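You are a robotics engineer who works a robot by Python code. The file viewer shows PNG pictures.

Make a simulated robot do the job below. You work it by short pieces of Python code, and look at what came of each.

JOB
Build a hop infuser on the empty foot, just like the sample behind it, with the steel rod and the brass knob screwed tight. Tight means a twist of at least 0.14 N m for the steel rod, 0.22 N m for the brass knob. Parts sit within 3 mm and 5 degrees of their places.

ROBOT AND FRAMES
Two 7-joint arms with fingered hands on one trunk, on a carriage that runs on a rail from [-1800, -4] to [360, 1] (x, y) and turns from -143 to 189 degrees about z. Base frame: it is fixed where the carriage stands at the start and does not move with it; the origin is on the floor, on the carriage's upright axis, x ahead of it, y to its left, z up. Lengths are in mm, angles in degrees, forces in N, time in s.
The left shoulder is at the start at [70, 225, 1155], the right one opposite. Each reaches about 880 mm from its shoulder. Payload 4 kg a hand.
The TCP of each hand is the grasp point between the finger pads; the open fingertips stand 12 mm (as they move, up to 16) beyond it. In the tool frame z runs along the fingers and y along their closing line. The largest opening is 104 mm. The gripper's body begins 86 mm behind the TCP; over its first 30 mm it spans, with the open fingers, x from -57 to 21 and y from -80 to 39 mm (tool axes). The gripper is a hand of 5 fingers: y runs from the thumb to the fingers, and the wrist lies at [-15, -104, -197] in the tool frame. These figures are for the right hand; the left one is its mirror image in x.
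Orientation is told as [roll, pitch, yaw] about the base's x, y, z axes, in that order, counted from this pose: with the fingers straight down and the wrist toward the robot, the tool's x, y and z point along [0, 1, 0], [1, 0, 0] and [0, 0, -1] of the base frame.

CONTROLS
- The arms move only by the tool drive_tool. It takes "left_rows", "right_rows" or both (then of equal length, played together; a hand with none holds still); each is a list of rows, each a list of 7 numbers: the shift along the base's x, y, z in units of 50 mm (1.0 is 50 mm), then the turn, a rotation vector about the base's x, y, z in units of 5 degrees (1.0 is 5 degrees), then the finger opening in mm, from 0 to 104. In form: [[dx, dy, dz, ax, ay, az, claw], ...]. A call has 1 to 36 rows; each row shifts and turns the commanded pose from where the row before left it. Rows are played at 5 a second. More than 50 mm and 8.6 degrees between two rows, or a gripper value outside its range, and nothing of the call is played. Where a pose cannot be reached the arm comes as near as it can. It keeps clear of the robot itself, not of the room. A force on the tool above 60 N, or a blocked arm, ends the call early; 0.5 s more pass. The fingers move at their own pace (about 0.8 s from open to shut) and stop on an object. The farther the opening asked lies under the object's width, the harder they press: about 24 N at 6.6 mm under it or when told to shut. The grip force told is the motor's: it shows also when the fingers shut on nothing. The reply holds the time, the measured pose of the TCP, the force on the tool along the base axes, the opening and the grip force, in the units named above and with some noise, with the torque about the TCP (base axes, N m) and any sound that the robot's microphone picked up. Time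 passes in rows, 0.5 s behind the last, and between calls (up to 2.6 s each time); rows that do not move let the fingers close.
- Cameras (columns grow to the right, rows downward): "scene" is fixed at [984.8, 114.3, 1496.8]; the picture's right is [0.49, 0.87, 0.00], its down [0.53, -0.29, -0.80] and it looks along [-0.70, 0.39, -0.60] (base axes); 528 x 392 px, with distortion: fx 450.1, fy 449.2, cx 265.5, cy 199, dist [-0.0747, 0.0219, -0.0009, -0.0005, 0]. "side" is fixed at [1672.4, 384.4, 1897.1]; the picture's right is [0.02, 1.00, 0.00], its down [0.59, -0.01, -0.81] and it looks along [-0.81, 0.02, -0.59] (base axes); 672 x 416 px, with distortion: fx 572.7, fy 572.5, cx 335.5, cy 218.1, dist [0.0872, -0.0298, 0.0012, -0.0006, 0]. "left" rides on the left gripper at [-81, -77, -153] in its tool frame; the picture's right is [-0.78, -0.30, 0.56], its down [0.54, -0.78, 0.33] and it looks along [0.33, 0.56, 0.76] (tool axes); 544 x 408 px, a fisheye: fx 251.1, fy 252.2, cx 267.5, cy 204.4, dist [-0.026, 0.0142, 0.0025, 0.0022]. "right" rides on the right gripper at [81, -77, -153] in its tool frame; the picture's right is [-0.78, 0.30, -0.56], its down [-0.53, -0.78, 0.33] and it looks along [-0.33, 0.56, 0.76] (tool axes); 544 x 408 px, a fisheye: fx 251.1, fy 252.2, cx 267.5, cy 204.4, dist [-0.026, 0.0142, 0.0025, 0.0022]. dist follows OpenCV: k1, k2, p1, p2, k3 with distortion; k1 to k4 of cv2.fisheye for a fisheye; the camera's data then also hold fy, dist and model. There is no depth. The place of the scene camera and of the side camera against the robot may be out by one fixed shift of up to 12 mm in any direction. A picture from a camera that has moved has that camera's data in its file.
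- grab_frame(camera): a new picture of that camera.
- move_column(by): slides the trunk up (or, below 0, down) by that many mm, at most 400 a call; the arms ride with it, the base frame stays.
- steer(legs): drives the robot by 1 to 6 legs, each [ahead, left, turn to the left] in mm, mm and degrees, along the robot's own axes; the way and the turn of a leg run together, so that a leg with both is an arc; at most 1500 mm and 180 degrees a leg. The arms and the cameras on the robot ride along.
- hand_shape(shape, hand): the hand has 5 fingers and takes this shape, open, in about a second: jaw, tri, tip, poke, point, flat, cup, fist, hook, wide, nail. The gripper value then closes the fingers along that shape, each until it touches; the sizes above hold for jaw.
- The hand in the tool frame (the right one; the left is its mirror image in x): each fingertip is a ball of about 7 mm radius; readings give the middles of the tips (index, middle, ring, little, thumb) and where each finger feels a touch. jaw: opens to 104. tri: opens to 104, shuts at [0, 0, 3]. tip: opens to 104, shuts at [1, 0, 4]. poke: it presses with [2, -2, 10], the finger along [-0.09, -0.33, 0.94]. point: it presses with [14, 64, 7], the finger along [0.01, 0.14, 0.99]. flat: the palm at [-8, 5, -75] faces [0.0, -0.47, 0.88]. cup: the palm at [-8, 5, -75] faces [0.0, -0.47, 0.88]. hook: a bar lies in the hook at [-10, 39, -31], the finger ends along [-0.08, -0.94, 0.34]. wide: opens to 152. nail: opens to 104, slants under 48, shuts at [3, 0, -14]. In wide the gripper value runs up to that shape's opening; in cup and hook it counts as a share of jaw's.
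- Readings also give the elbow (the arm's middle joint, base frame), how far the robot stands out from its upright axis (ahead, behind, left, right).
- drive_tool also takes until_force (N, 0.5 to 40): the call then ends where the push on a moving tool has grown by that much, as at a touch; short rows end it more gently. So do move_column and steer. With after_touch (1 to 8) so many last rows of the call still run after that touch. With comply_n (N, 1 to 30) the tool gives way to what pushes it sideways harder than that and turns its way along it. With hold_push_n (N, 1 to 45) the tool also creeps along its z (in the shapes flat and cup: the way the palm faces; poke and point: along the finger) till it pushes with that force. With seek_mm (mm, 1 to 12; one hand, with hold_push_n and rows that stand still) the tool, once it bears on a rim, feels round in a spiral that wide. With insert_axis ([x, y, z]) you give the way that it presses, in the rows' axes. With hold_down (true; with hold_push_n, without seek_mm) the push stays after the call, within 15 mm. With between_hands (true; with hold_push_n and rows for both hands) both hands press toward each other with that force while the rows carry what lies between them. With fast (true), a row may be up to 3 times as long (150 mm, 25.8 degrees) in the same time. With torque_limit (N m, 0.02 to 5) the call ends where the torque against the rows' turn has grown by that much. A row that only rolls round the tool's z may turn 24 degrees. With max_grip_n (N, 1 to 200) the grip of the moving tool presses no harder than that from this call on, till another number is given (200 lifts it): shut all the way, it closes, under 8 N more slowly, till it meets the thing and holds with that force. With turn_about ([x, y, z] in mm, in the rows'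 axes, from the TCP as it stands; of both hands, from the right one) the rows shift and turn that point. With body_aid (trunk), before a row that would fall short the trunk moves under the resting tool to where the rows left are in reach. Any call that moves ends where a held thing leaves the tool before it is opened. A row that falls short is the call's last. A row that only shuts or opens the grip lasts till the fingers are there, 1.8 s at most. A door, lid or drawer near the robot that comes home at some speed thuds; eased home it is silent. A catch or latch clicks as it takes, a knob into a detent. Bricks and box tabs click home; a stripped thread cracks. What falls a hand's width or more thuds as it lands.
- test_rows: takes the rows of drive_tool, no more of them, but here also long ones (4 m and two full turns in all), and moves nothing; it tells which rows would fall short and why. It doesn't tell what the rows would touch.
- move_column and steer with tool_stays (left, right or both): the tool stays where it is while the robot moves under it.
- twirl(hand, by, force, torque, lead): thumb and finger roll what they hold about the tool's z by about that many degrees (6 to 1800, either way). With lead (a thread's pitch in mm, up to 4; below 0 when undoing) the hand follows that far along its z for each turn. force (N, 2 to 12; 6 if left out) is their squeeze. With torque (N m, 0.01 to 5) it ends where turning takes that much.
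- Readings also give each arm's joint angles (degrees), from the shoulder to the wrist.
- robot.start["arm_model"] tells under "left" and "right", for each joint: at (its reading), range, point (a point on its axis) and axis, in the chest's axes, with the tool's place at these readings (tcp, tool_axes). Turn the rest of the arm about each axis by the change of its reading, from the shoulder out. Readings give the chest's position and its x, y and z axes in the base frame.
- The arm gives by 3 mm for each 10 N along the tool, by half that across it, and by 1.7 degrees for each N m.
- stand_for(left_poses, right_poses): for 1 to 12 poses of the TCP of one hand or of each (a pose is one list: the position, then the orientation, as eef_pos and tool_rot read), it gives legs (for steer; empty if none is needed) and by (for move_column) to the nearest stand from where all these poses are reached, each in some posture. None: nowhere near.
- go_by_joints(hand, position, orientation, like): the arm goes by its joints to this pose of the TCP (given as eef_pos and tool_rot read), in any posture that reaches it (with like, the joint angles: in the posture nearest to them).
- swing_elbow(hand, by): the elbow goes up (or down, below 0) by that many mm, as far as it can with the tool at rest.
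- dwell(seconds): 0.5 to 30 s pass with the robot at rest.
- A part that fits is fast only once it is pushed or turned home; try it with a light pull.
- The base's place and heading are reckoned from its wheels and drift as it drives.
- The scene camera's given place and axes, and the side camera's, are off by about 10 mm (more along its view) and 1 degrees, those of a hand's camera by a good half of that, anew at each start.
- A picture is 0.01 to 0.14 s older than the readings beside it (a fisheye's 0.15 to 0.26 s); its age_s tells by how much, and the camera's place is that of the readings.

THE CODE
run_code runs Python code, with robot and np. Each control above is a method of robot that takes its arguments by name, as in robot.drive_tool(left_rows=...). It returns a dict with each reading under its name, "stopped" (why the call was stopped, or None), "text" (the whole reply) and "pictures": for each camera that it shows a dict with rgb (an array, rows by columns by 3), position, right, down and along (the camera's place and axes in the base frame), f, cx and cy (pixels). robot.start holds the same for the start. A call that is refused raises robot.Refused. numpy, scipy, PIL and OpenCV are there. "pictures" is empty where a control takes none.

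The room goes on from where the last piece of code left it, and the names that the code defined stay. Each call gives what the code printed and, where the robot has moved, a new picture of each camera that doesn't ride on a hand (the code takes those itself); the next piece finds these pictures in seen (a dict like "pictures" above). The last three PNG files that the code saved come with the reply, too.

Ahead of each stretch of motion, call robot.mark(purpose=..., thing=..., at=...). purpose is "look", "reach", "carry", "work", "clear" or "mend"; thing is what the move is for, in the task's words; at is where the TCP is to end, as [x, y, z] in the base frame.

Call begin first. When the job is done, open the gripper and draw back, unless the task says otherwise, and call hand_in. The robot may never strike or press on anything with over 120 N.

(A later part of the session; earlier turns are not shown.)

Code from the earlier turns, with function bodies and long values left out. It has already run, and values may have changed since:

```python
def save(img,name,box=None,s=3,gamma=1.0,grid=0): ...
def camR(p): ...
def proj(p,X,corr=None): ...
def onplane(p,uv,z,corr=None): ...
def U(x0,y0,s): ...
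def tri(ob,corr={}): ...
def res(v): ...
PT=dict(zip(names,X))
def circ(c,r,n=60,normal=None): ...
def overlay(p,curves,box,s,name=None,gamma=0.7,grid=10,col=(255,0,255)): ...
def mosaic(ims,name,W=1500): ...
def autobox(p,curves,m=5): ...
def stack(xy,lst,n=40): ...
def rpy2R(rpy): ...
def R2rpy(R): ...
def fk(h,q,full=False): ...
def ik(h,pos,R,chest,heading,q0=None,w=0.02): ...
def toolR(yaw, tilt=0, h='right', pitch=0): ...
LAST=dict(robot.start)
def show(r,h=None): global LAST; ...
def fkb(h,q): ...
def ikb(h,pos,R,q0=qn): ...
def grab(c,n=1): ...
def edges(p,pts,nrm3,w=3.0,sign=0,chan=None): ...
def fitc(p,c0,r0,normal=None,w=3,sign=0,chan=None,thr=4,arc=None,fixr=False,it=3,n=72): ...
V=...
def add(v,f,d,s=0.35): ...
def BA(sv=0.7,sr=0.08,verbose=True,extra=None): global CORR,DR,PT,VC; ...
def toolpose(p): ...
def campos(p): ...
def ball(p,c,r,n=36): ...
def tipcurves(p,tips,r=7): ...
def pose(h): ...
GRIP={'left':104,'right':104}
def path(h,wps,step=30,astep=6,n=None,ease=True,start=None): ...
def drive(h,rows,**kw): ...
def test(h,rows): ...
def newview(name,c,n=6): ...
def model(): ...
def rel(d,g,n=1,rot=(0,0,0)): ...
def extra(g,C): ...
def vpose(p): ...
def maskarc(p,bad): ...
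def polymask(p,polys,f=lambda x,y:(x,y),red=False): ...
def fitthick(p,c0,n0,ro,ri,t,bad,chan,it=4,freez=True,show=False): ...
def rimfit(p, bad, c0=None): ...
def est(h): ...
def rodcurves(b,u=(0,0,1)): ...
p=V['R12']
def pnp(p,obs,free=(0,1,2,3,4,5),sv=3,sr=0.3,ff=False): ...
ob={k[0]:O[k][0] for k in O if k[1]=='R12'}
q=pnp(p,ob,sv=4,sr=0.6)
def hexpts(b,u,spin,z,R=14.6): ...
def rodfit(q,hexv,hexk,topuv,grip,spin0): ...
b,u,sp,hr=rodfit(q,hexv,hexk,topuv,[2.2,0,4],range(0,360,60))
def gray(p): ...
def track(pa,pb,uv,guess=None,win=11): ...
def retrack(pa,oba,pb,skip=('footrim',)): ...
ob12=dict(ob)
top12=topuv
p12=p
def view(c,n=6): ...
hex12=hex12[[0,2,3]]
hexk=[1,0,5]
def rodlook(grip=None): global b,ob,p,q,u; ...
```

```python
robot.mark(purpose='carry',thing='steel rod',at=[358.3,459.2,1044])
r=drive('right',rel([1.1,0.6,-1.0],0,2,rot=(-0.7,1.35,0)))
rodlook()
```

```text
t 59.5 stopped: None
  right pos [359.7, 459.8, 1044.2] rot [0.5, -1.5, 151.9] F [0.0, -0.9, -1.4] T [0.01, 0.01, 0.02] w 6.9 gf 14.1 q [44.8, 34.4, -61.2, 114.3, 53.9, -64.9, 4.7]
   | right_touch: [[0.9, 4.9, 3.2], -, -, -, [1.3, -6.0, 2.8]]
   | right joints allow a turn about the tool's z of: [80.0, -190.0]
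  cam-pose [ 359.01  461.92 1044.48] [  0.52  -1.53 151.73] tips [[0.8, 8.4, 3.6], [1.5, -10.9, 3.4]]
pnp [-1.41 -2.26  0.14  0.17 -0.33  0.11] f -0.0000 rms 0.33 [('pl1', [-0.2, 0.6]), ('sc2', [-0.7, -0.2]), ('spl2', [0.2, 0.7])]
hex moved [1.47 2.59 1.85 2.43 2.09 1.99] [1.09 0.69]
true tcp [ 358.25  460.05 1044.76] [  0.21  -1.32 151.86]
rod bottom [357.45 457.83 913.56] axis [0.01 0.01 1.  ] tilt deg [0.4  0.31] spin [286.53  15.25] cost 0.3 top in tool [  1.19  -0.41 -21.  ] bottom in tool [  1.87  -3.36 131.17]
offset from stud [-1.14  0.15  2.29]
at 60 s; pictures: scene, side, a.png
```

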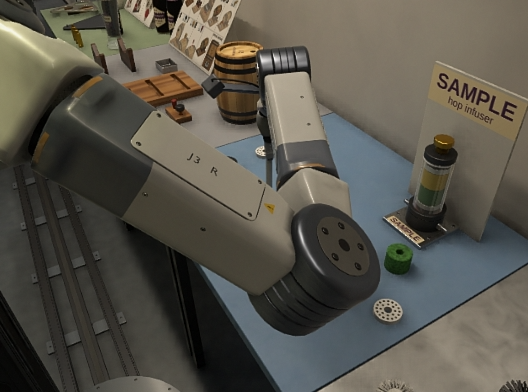

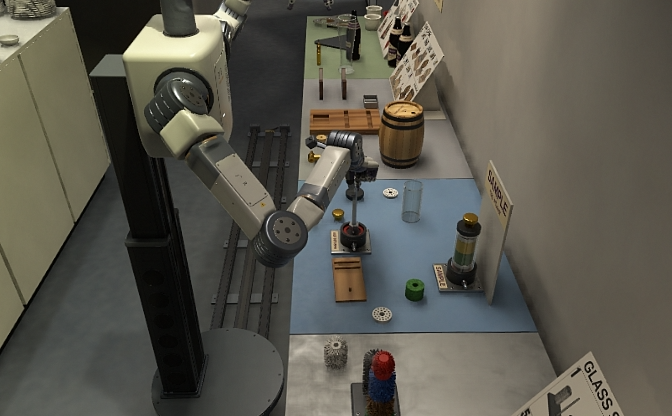

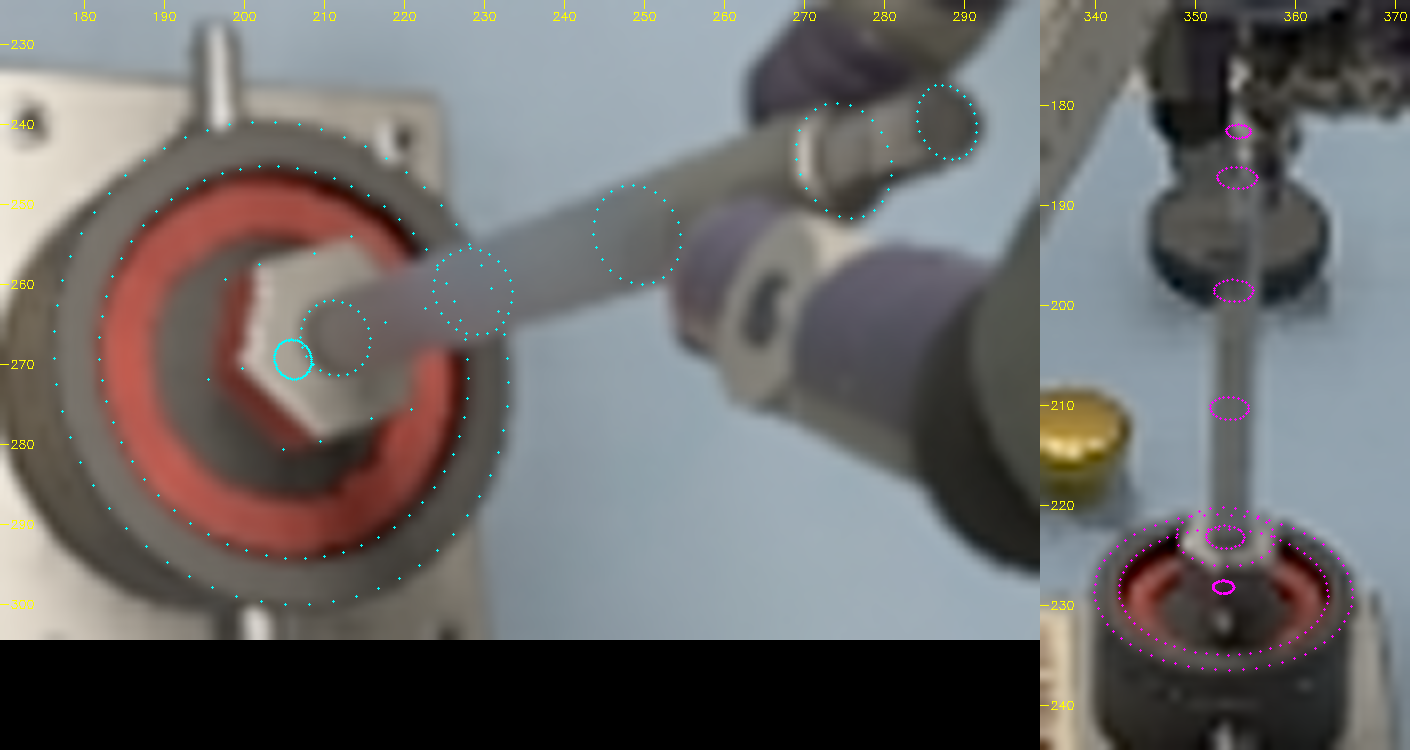

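```python
robot.mark(purpose='carry',thing='steel rod',at=[358.8,460,1040])
r=drive('right',rel([0.5,-0.1,-0.7],0,1)+rel([0,0,-8.4],0,12),until_force=3.0)
rodlook()
```

```text
t 62.5 stopped: None
  right pos [358.2, 458.8, 1036.0] rot [0.5, -1.5, 151.9] F [0.2, -2.2, -1.5] T [0.0, 0.0, 0.04] w 6.9 gf 13.8 q [44.0, 34.4, -61.6, 113.8, 53.2, -63.9, 4.3]
   | right_touch: [[1.3, 5.3, 3.8], -, -, -, [0.6, -7.2, 2.8]]
   | right joints allow a turn about the tool's z of: [90.0, -190.0]
  cam-pose [ 358.97  460.17 1035.9 ] [  0.5   -1.52 151.88] tips [[0.8, 8.4, 3.6], [1.4, -12.0, 3.1]]
pnp [ 0.1  -0.41  2.04  0.02 -0.11 -0.04] f -0.0000 rms 0.41 [('pl3', [-0.8, -0.0]), ('sc2', [-0.6, -0.0]), ('knob', [0.9, -0.8]), ('b1', [0.8, 0.1]), ('spl2', [0.1, 0.6])]
hex moved [1.86 3.13 2.52 3.07 2.37 2.57] [1.07 0.67]
true tcp [ 359.44  459.83 1037.91] [  0.43  -1.44 151.83]
rod bottom [358.99 457.72 906.94] axis [0.01 0.   1.  ] tilt deg [0.33 0.2 ] spin [286.25  15.17] cost 0.3 top in tool [  1.36  -0.59 -21.24] bottom in tool [  1.09  -3.89 130.92]
offset from stud [ 0.39  0.05 -4.32]
at 62 s; pictures: scene, side, a.png
```

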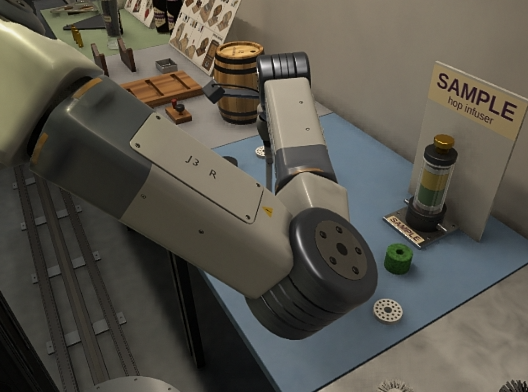

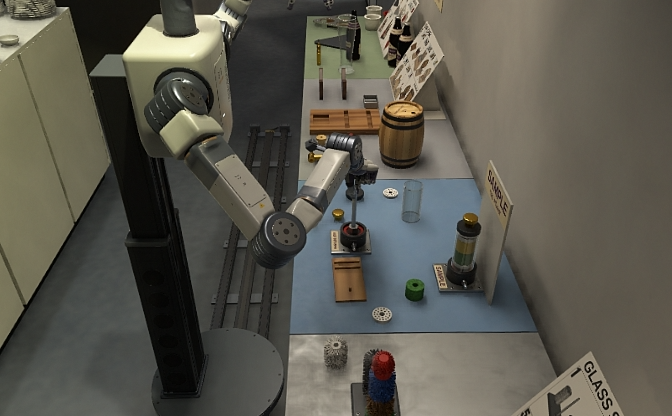

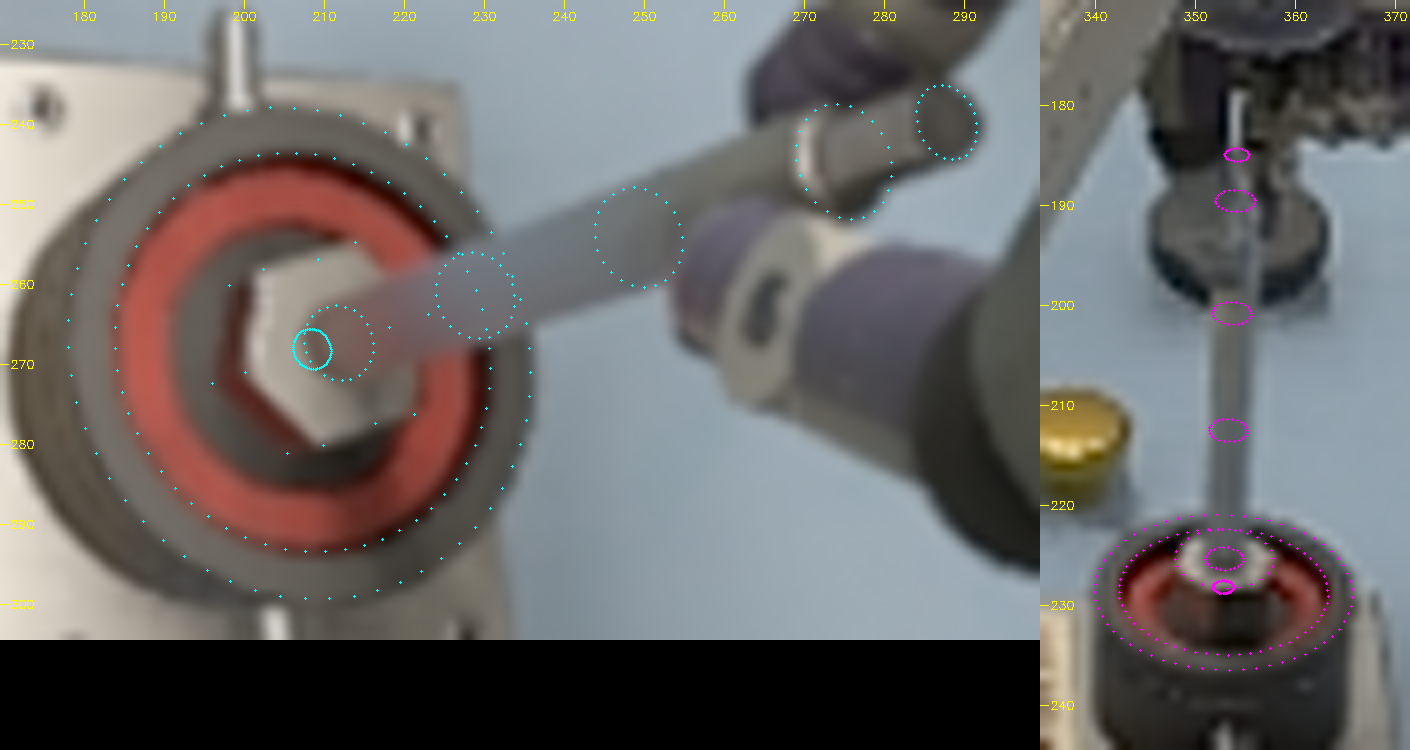

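```python
robot.mark(purpose='carry',thing='steel rod',at=[358.8,459.3,1033])
r=drive('right',rel([0,-0.5,-0.7],0,1)+rel([0,0,-7],0,10),until_force=3.0)
rodlook()
```

```text
t 64.0 stopped: stopped in row 5 (right hand): the force on the tool changed by as much as was asked; the commanded pose now lies on the row's line, as far along as the tool got
  right pos [358.1, 458.4, 1035.7] rot [0.5, -1.5, 151.9] F [-0.2, -1.3, 0.8] T [-0.01, -0.01, 0.01] w 6.9 gf 13.6 q [43.9, 34.4, -61.6, 113.9, 53.0, -63.9, 4.4]
   | right_touch: [[0.8, 4.4, 4.0], -, -, -, [1.3, -5.8, 3.0]]
   | right joints allow a turn about the tool's z of: [90.0, -190.0]
   | stopped in row 5 (right hand): the force on the tool changed by as much as was asked; the commanded pose now lies on the row's line, as far along as the tool got
  cam-pose [ 357.87  459.48 1033.46] [  0.55  -1.55 151.86] tips [[0.8, 8.4, 3.6], [1.4, -12.0, 3.1]]
pnp [ 0.43 -1.05  2.46  0.1  -0.17 -0.03] f -0.0000 rms 0.40 [('pl1', [-0.0, 0.7]), ('sc2', [-0.7, -0.1]), ('knob', [0.9, -0.7]), ('b1', [0.7, 0.2]), ('spl2', [0.1, 0.8])]
hex moved [3.08 3.61 3.25 3.71 3.47 2.89] [0.68 0.39]
true tcp [ 358.8  458.7 1036. ] [  0.39  -1.44 151.84]
rod bottom [359.04 458.09 905.04] axis [-0.   -0.01  1.  ] tilt deg [-0.   -0.49] spin [285.96  15.19] cost 0.3 top in tool [  1.72  -0.58 -21.24] bottom in tool [ -0.48  -3.79 130.91]
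offset from stud [ 0.44  0.42 -6.23]
at 64 s; pictures: scene, side, a.png
```

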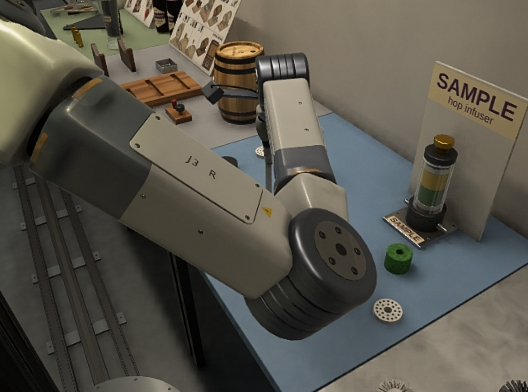

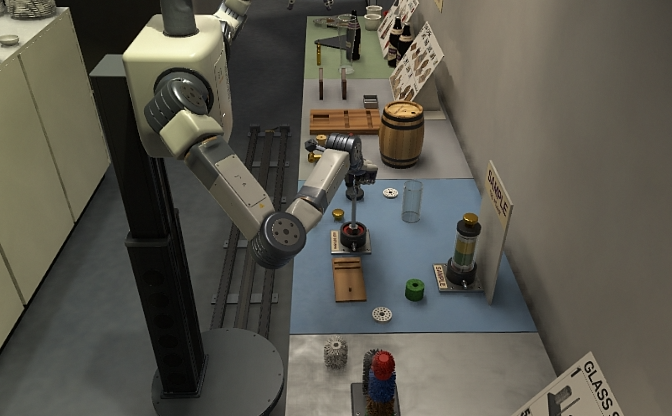

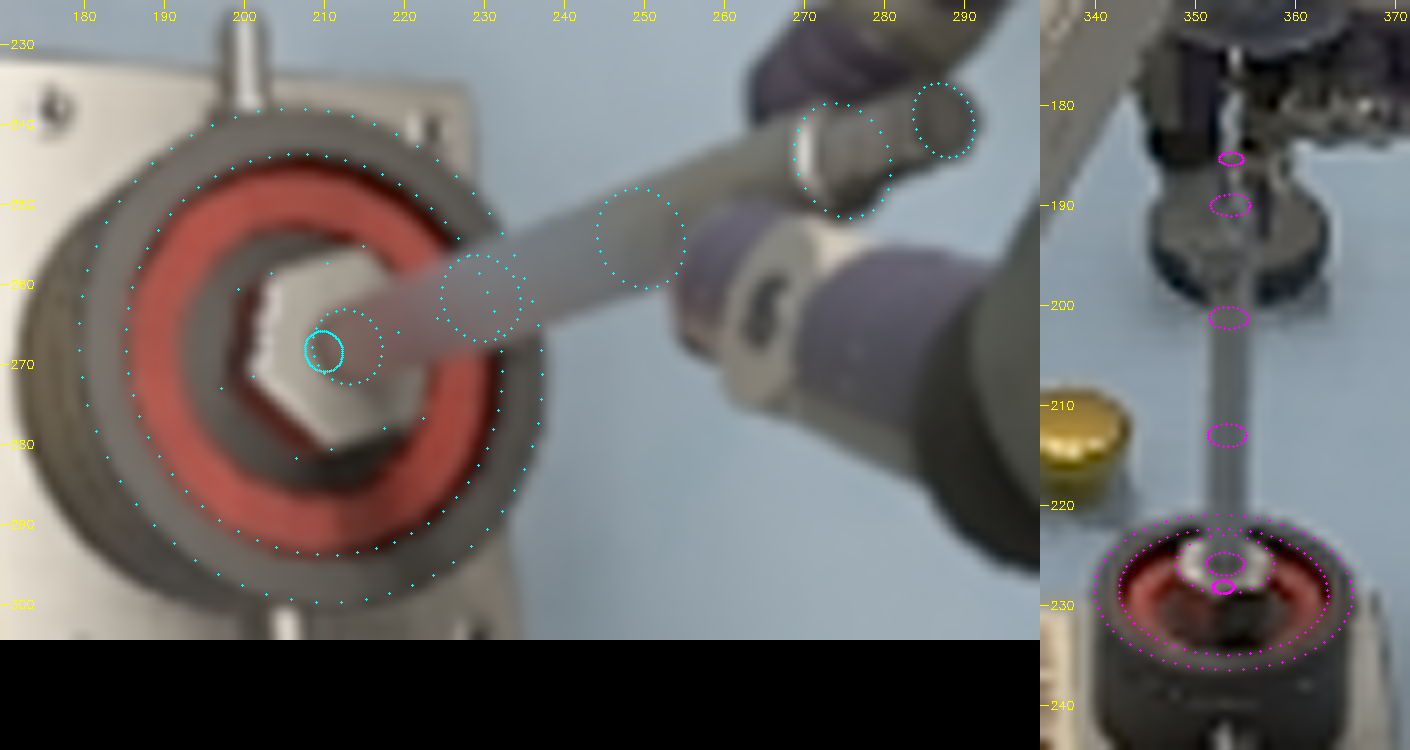

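```python
robot.mark(purpose='work',thing='steel rod',at=[358.8,458.7,1034])
r=show(robot.twirl(hand='right',by=360,force=7,torque=0.08,lead=1.5),'right'); print(r['right_fingertips'])
def look2(box=(170,225,300,305)):
    global p,q,ob
    p=view('right'); ob=retrack(p12,ob12,p); q=pnp(p,ob,sv=4,sr=0.6); print('true tcp',vpose(q)[0],R2rpy(vpose(q)[1]))
    b=np.array([358.8,457.8,905.])
    i1=overlay(q,rodcurves(b)[:5]+model()['foot'][:2],box,9,None,0.7,col=(0,255,255))
    sd=grab('side',8)
    i2=overlay(sd,rodcurves(b)+model()['foot'][:2],(335,170,372,245),10,None,0.7)
    mosaic([i1,i2],'a.png',1600)
look2()
```

```text
t 100.5 stopped: None
  right pos [351.0, 455.5, 1036.7] rot [2.4, -0.7, 78.0] F [-0.3, -0.1, 0.3] T [-0.01, -0.01, -0.01] w 17.2 gf 0.0 q [21.2, 5.6, -49.0, 117.2, -12.5, -106.0, 56.6]
   | left_mean force: [-0.03, 0.07, 0.04]
   | right_mean force: [-1.1, 0.97, -0.15]
   | fingers rolled: 360.0
   | strokes: 6
[[1.3, 15.2, 3.9], [-8.3, -4.4, -47.0], [-25.0, -7.0, -54.9], [-36.3, -8.9, -61.4], [0.2, -15.0, 2.9]]
pnp [-43.9   -7.08   9.79   1.83  -8.3    1.45] f -0.0000 rms 83.72 [('pl1', [-10.3, 26.5]), ('pl2', [-142.3, 135.0]), ('pl3', [9.1, 19.4]), ('sc2', [-19.1, -0.8]), ('sc3', [256.6, 31.9]), ('sieveB', [0.8, -0.1]), ('knob', [9.9, -141.9]), ('b1', [38.9, -20.9]), ('green', [-201.5, -107.2]), ('spl1', [-13.4, -27.3]), ('spl2', [7.8, -0.1])]
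true tcp [ 325.83  457.15 1061.53] [-5.36 -4.12 79.76]
at 101 s; pictures: scene, side, a.png
```

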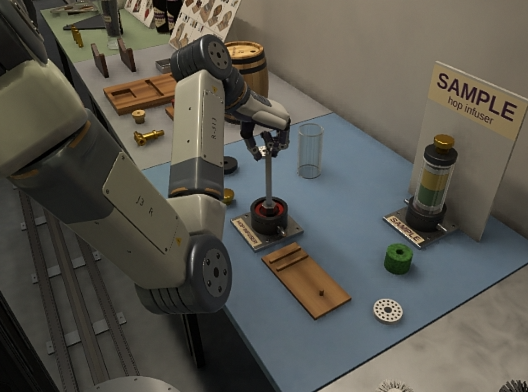

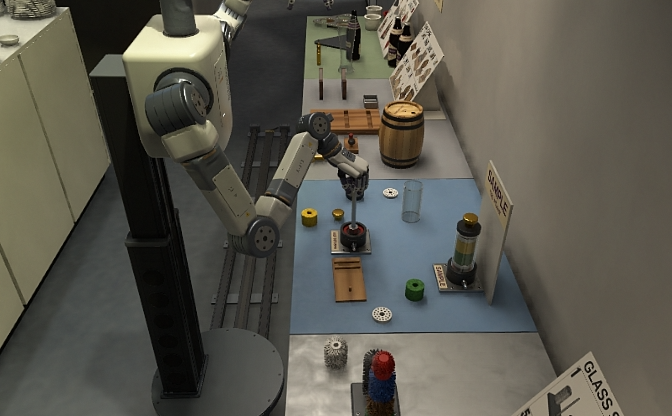

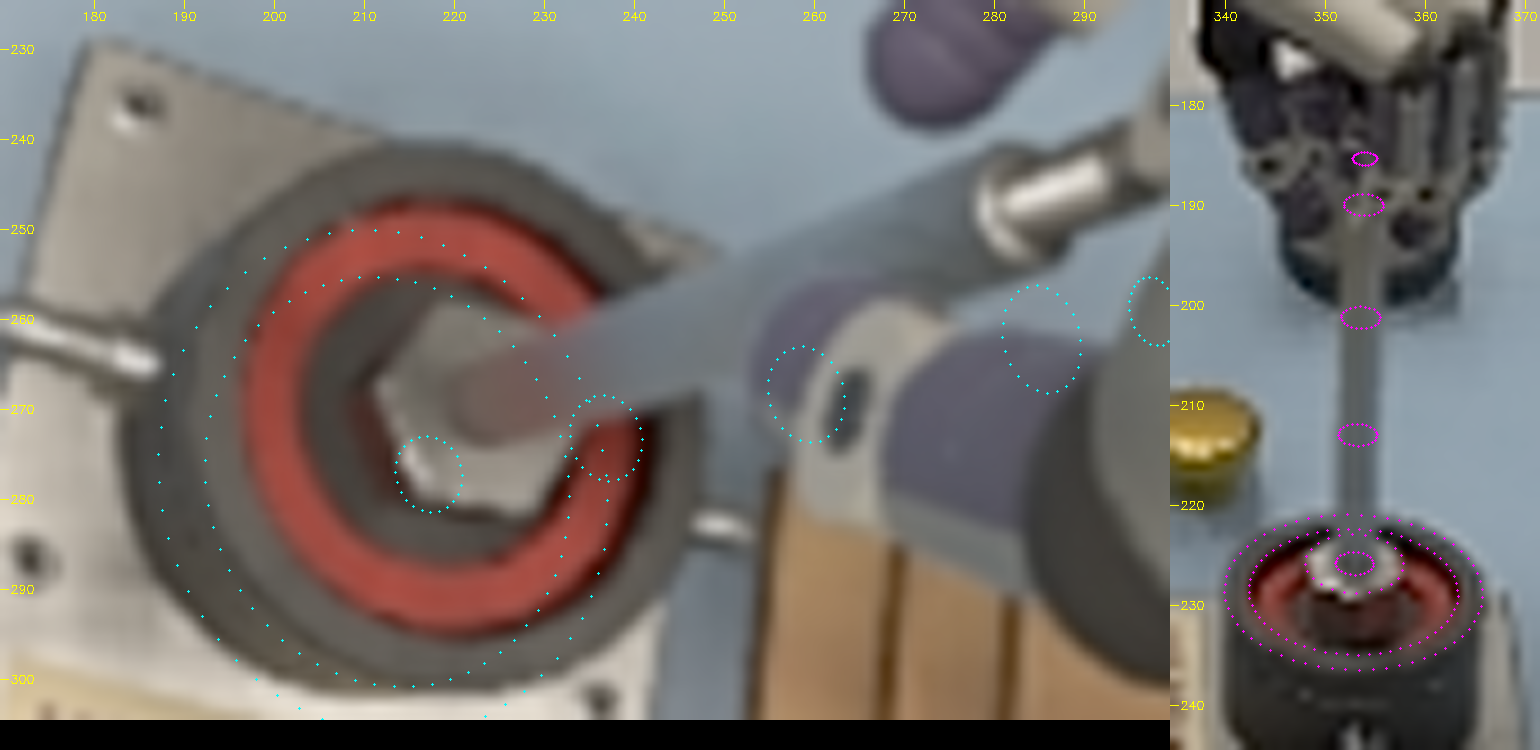

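```python
print(r['text'])
p=view('right'); sc=grab('scene',10)
b0=np.array([358.8,457.8,905.])
overlay(p,model()['pts']+rodcurves(b0),(100,120,380,380),5,'a.png',0.7,col=(255,0,0))
overlay(sc,rodcurves(b0)+model()['foot'][:2],(240,125,300,240),10,'b.png',0.6)
```

```text
time: 100.5
left_eef_pos: [-127.7, 334.1, 1389.0]
left_tool_rot: [0.0, 0.0, 89.8]
left_contact_force: [0.2, 0.6, -0.6]
left_mean force: [-0.03, 0.07, 0.04]
left_ft_torque: [0.0, -0.02, 0.0]
left_grip_width: 103.7
left_finger_force: 0.1
left_shape: jaw
left_fingertips: [[-6.3, 57.7, 2.7], [10.7, 59.6, 3.7], [27.8, 60.6, 0.2], [42.4, 57.1, -19.9], [0.1, -59.4, 2.6]]
left_joint angles: [-8.7, 77.5, 66.5, 118.8, 92.0, -111.7, 18.7]
left_elbow: [-218.7, 71.4, 1318.2]
right_eef_pos: [351.0, 455.5, 1036.7]
right_tool_rot: [2.4, -0.7, 78.0]
right_contact_force: [-0.3, -0.1, 0.3]
right_mean force: [-1.1, 0.97, -0.15]
right_ft_torque: [-0.01, -0.01, -0.01]
right_grip_width: 17.2
right_finger_force: 0.0
right_shape: tip
right_fingertips: [[1.3, 15.2, 3.9], [-8.3, -4.4, -47.0], [-25.0, -7.0, -54.9], [-36.3, -8.9, -61.4], [0.2, -15.0, 2.9]]
right_joint angles: [21.2, 5.6, -49.0, 117.2, -12.5, -106.0, 56.6]
right_elbow: [585.7, 204.9, 1061.5]
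trunk travel left (down, up): [-870.0, 70.0]
robot x, y, heading: [340.2, 1.8, 89.8]
stands out: [498.0, 228.0, 2361.0, 319.0]
chest position: [340.1, -0.6, 1374.9]
chest axes: [[0.004, 1.0, 0.0001], [-1.0, 0.004, 0.0], [0.0, -0.0001, 1.0]]
fingers rolled: 360.0
strokes: 6
at 101 s; pictures: a.png, b.png
```

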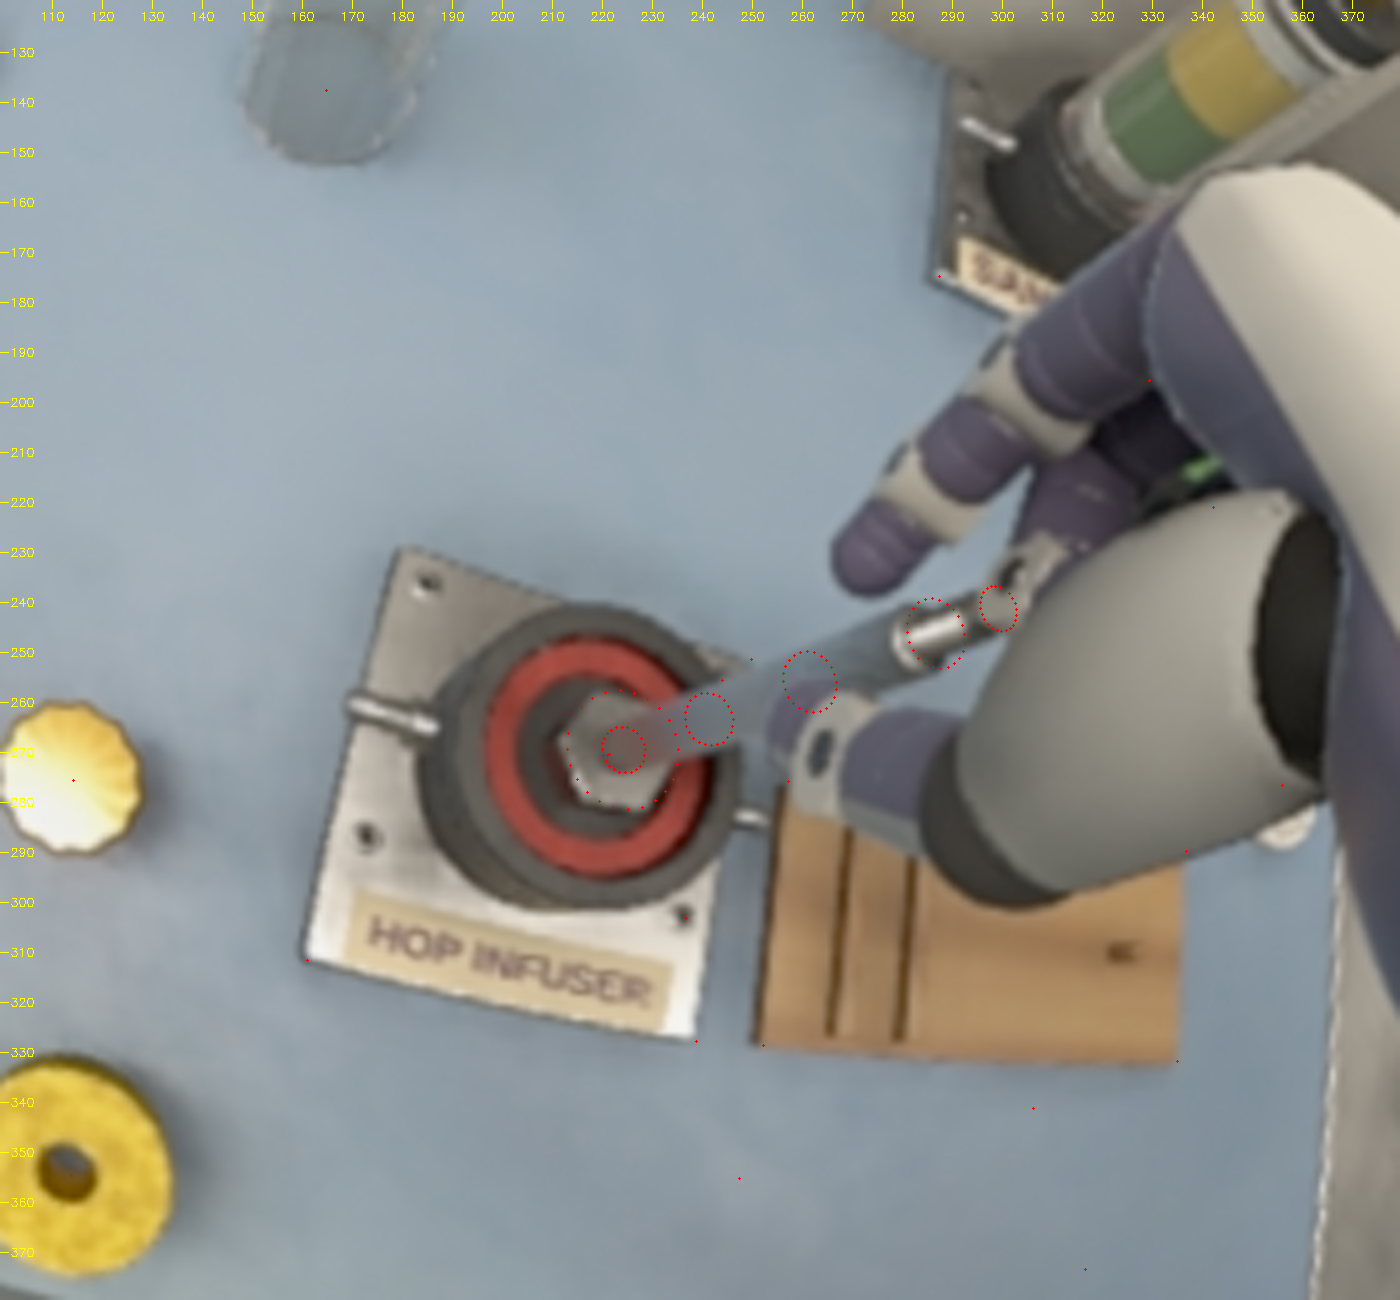

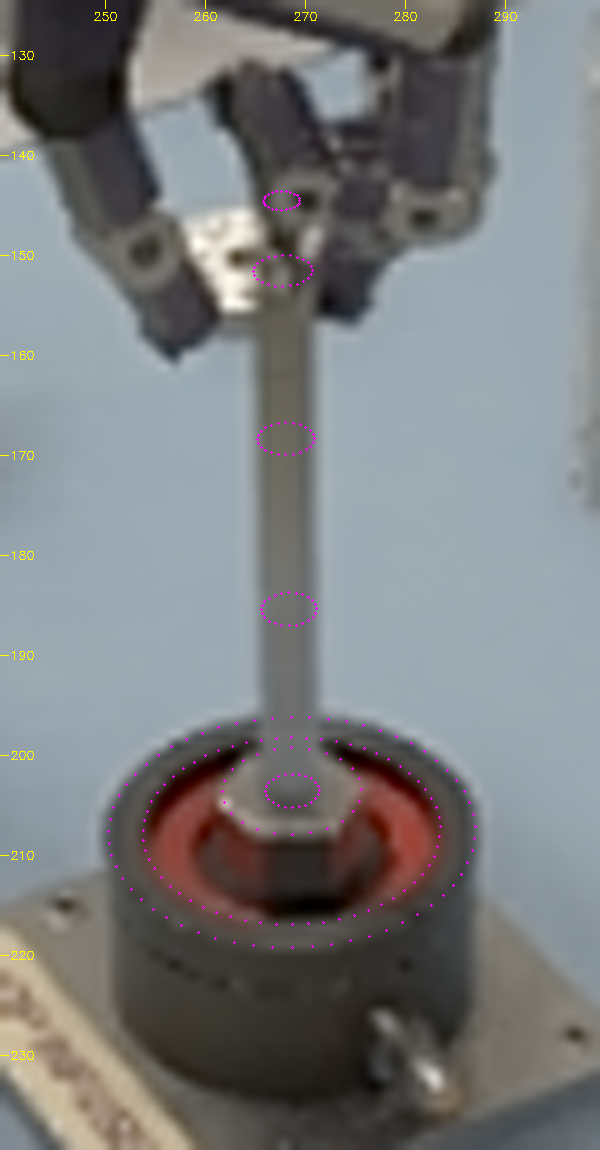

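```python
uc=U(100,120,5)
ob13={k:np.array(uc(*v)) for k,v in dict(pl1=(304,957),pl2=(695,1038),pl3=(749,659),sc2=(683,914),b1=(757,1044),b3=(1177,1065),knob=(69,779),yellow=(67,1173),spl1=(934,277)).items()}
p13=p; q13=pnp(p,ob13,sv=3,sr=0.5); print(vpose(q13)[0],R2rpy(vpose(q13)[1]))
def rc(b,sh=135.3):
    b=np.array(b,float); return [circ(b+[0,0,z],d/2,30) for z,d in [(152.2,6.6),(sh,10.8),(14.8,10.8)]]
ims=[overlay(V['R11'],rc([*PT['rodtop'][:2],859.7]),(262,228,302,258),14,None,0.7,col=(0,255,255)),
overlay(q13,rc([358.7,457.8,905]),(272,228,312,258),14,None,0.7,col=(0,255,255)),
overlay(V['R10'],rc([*PT['rodtop'][:2],859.7]),(228,242,268,272),14,None,0.7,col=(0,255,255)),
overlay(q13,rc([358.7,457.8,903]),(272,228,312,258),14,None,0.7,col=(0,255,255)),
overlay(V['R11'],rc([*PT['rodtop'][:2],859.7]),(195,250,235,280),14,None,0.7,col=(0,255,255)),
overlay(q13,rc([358.7,457.8,905]),(205,254,245,284),14,None,0.7,col=(0,255,255))]
mosaic(ims,'a.png',1200)
```

```text
pnp [ 1.04 -2.01  0.05  0.32  0.03  0.03] f 0.0000 rms 0.35 [('b1', [0.7, 0.1]), ('b3', [-0.2, -0.9])]
[ 350.97  455.92 1035.62] [ 2.53 -1.03 78.  ]
at 101 s; pictures: a.png
```

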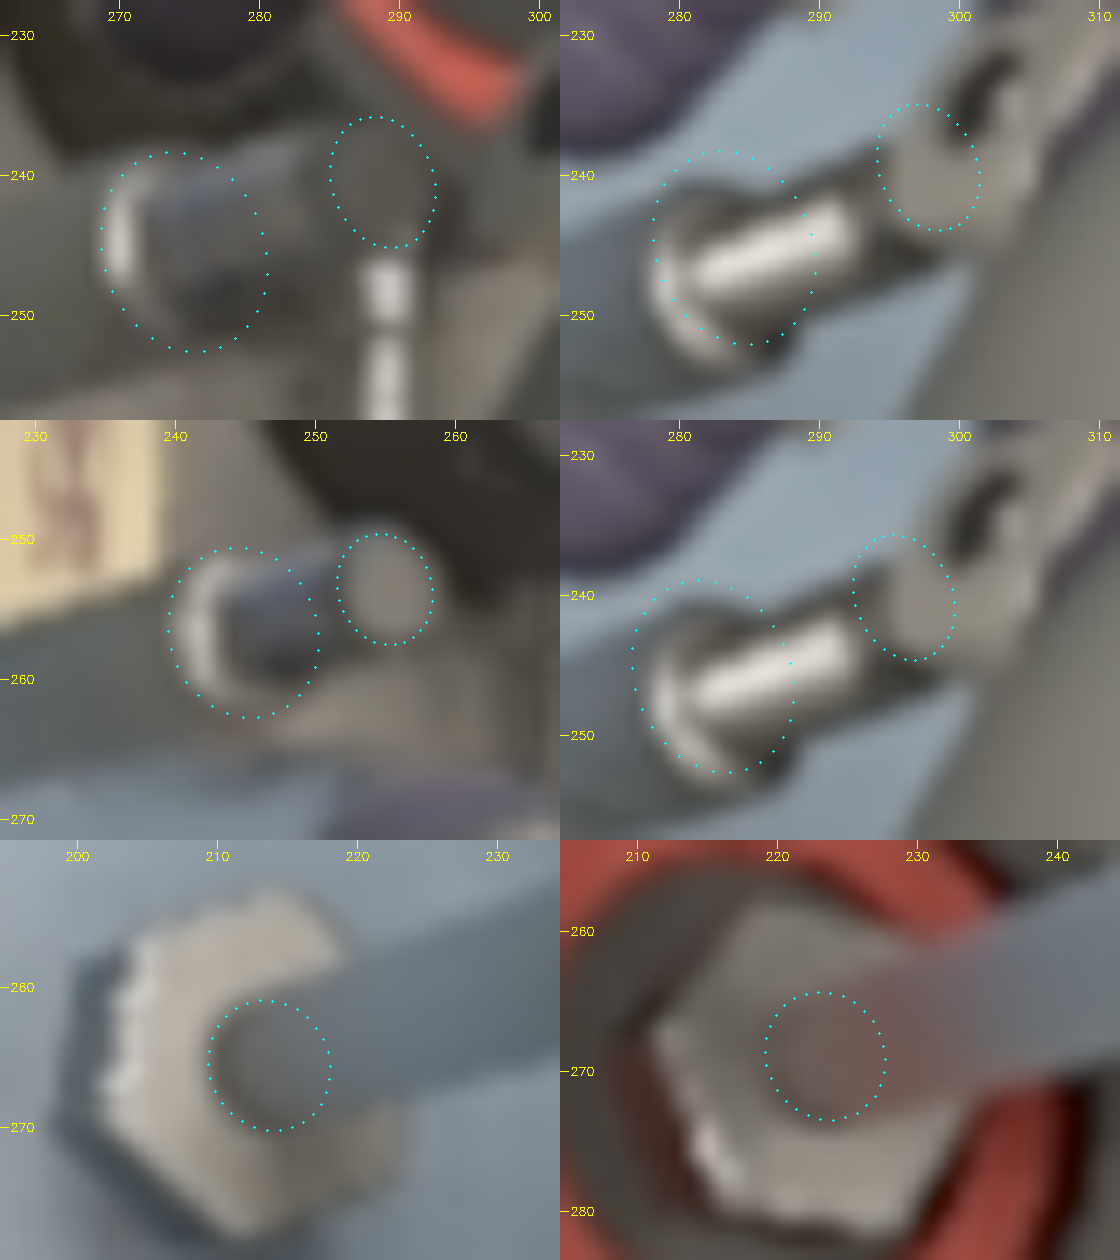

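```python
AX=np.array([358.7,457.8]); sc_ref=sc
def onaxis(yaw,z,off=(0.8,-0.6)):
    R=toolR(yaw); return np.r_[AX,z]-R@[off[0],off[1],0],R
st=vpose(q13)
for top in (220,240,260):
    wps=[(*onaxis(y,1034.5),28) for y in np.linspace(95,top,8)]
    rows=path('right',wps,step=6,astep=6.3,start=st,ease=False)
    test('right',rows)
qq=np.array(LAST['right_joint angles'])
for y in (100,130,160,190,220,250,280):
    qq,e,mg,el=ikb('right',*onaxis(y,1034),qq); print(y,np.round(qq),round(e,1),round(mg),np.round(el))
```

```text
23 rows: every row is in reach
right fingertips at the last pose, as now bent (base frame): [[347.0, 448.0, 1030.0], [355.0, 467.0, 1082.0], [347.0, 481.0, 1090.0], [341.0, 490.0, 1097.0], [369.0, 468.0, 1032.0]]
26 rows: every row is in reach
right fingertips at the last pose, as now bent (base frame): [[351.0, 444.0, 1030.0], [352.0, 465.0, 1082.0], [340.0, 476.0, 1090.0], [331.0, 482.0, 1097.0], [365.0, 471.0, 1032.0]]
29 rows: every row is in reach
right fingertips at the last pose, as now bent (base frame): [[356.0, 443.0, 1030.0], [350.0, 463.0, 1082.0], [335.0, 468.0, 1090.0], [324.0, 471.0, 1097.0], [361.0, 472.0, 1032.0]]
100 [ 64.  29. -91. 120.  27. -84.  83.] 0.0 24 [ 713.  348. 1243.]
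130 [ 54.  35. -77. 119.  36. -67.  42.] 0.0 25 [ 747.  307. 1210.]
160 [ 53.  36. -72. 111.  62. -59.  -2.] 0.0 33 [ 752.  303. 1210.]
190 [ 58.  32. -73.  99.  88. -64. -43.] 0.0 45 [ 733.  326. 1223.]
220 [ 66.  25. -80.  87. 104. -77. -75.] 0.0 38 [ 695.  360. 1249.]
250 [  74.   17.  -90.   76.  112.  -89. -102.] 0.0 26 [ 645.  389. 1283.]
280 [  80.    8. -101.   71.  114.  -98. -128.] 0.0 17 [ 595.  405. 1313.]
at 101 s; pictures: scene, side
```

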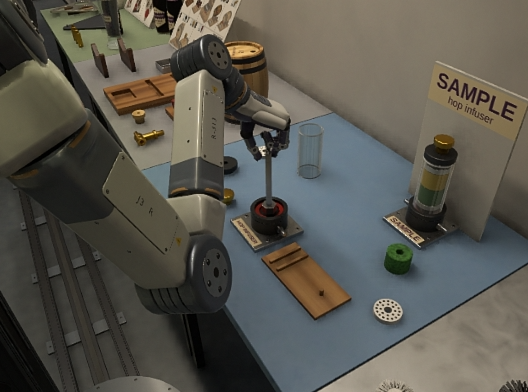

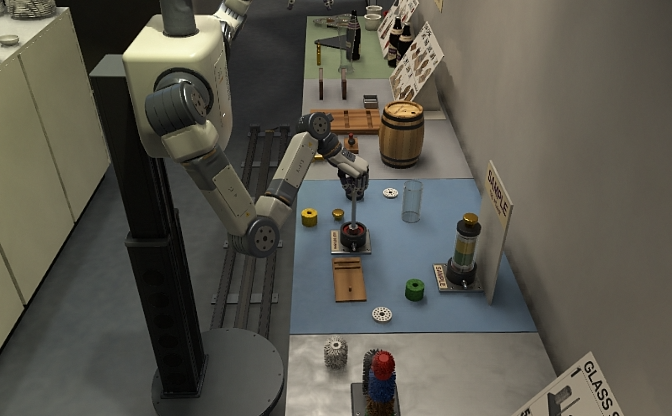

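```python
def rolls(total,g,step=16,dz=0):
    n=int(np.ceil(abs(total)/step))+1; w=np.ones(n); 
    if n>3: w[0]=w[-1]=0.5
    w/=w.sum()
    return [[0,0,float(dz*a/50),0,0,float(total*a/5),float(g)] for a in w]
GRIP['right']=22
robot.mark(purpose='work',thing='steel rod',at=[358.7,457.8,1034.5])
rows=path('right',[([358.7,457.8,1034.5],toolR(96),30)],step=6,astep=6.2,start=st,ease=False)+rolls(144,30)
test('right',rows)
r=drive('right',rows); print(r['right_elbow'])
p=view('right')
overlay(p,model()['pts']+rc([358.7,457.8,904.5])+model()['foot'][:2],(100,120,380,380),5,'a.png',0.7,col=(255,0,0))
```

```text
13 rows: every row is in reach
right fingertips at the last pose, as now bent (base frame): [[352.0, 444.0, 1030.0], [353.0, 465.0, 1081.0], [341.0, 476.0, 1090.0], [332.0, 482.0, 1097.0], [366.0, 471.0, 1032.0]]
t 103.6 stopped: None
  right pos [358.3, 457.1, 1034.7] rot [-0.6, 0.3, -119.7] F [-0.1, 0.1, -0.2] T [0.01, -0.02, 0.0] w 30.5 gf 0.1 q [54.5, 15.2, -60.2, 80.0, 89.9, -102.3, -91.0]
   | right joints allow a turn about the tool's z of: [180.0, -100.0]
  cam-pose [ 357.7   458.42 1033.62] [  -0.57    0.3  -119.82] tips [[1.1, 22.7, 3.4], [0.7, -23.0, 2.8]]
[642.5, 347.6, 1189.6]
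at 104 s; pictures: scene, side, a.png
```

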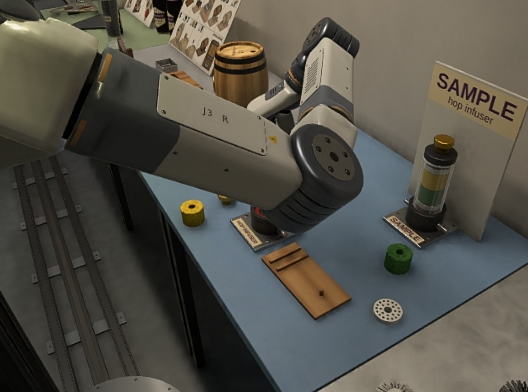

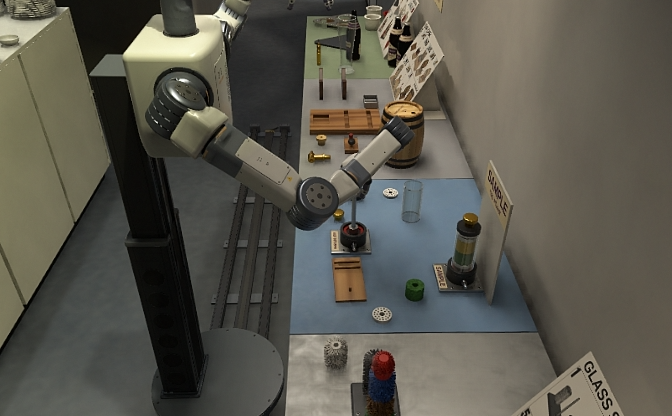

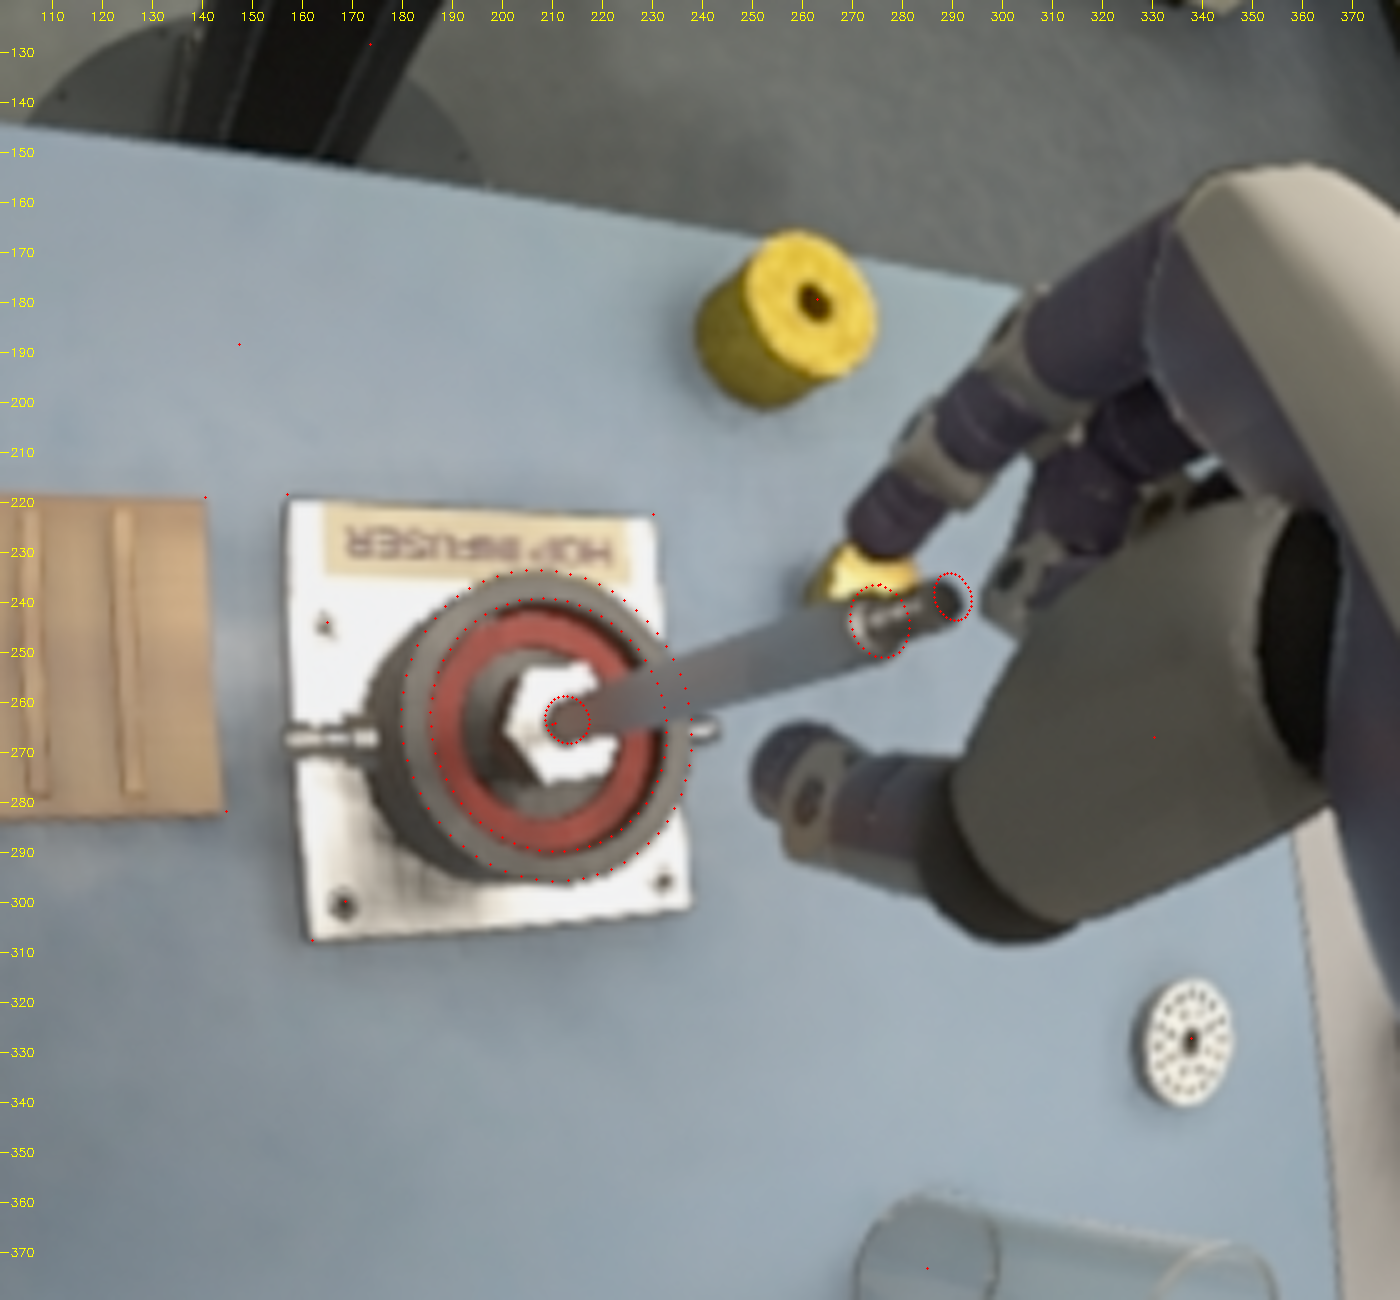

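```python
def crop(box=(190,225,300,295),s=6):
    return save(grab('right',3)['f32'],None,box,s,0.7,10)
def stroke_close(g=14): return drive('right',rel([0,0,0],0,1),max_grip_n=g)
robot.mark(purpose='work',thing='steel rod',at=[358.7,457.8,1034])
r=stroke_close(12); i1=crop()
r=drive('right',rolls(-140,0,14,dz=-0.5),torque_limit=0.1); i2=crop(); print(r['right_elbow'])
sc=grab('scene',10)
i3=overlay(sc,rc([358.7,457.8,905]),(250,185,290,220),14,None,0.6); i4=overlay(sc_ref,rc([358.7,457.8,905]),(250,185,290,220),14,None,0.6)
mosaic([i1,i2,i4,i3],'a.png',1400)
```

```text
t 105.6 stopped: None
  right pos [357.8, 456.3, 1034.2] rot [-0.5, 0.2, -119.9] F [-2.0, -2.1, -0.5] T [-0.04, 0.02, -0.04] w 9.0 gf 12.5 q [54.4, 15.2, -60.2, 80.0, 89.9, -102.2, -90.8]
   | left_mean force: [-0.06, 0.07, 0.01]
   | right_mean force: [-0.94, -0.71, 0.02]
   | right_touch: [[1.9, 6.1, 4.0], -, -, -, [0.3, -6.0, 1.8]]
   | right joints allow a turn about the tool's z of: [180.0, -100.0]
  cam-pose [ 357.21  456.97 1034.51] [  -0.49    0.14 -119.99] tips [[2.5, 9.8, 4.6], [1.0, -12.1, 1.8]]
t 108.2 stopped: None
  right pos [360.5, 459.5, 1033.8] rot [0.0, 0.2, 99.8] F [2.7, -0.2, -0.2] T [-0.01, 0.01, 0.03] w 8.4 gf 11.8 q [26.5, 16.0, -50.9, 119.7, 5.9, -96.2, 45.6]
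   | right_touch: [[2.3, 4.7, 4.0], -, -, -, [1.2, -8.1, 1.9]]
   | right joints allow a turn about the tool's z of: [40.0, -240.0]
  cam-pose [ 359.17  460.08 1033.61] [ 0.09  0.12 99.77] tips [[3.1, 7.9, 4.0], [1.1, -12.9, 2.5]]
[646.6, 230.0, 1085.1]
at 108 s; pictures: scene, side, a.png
```

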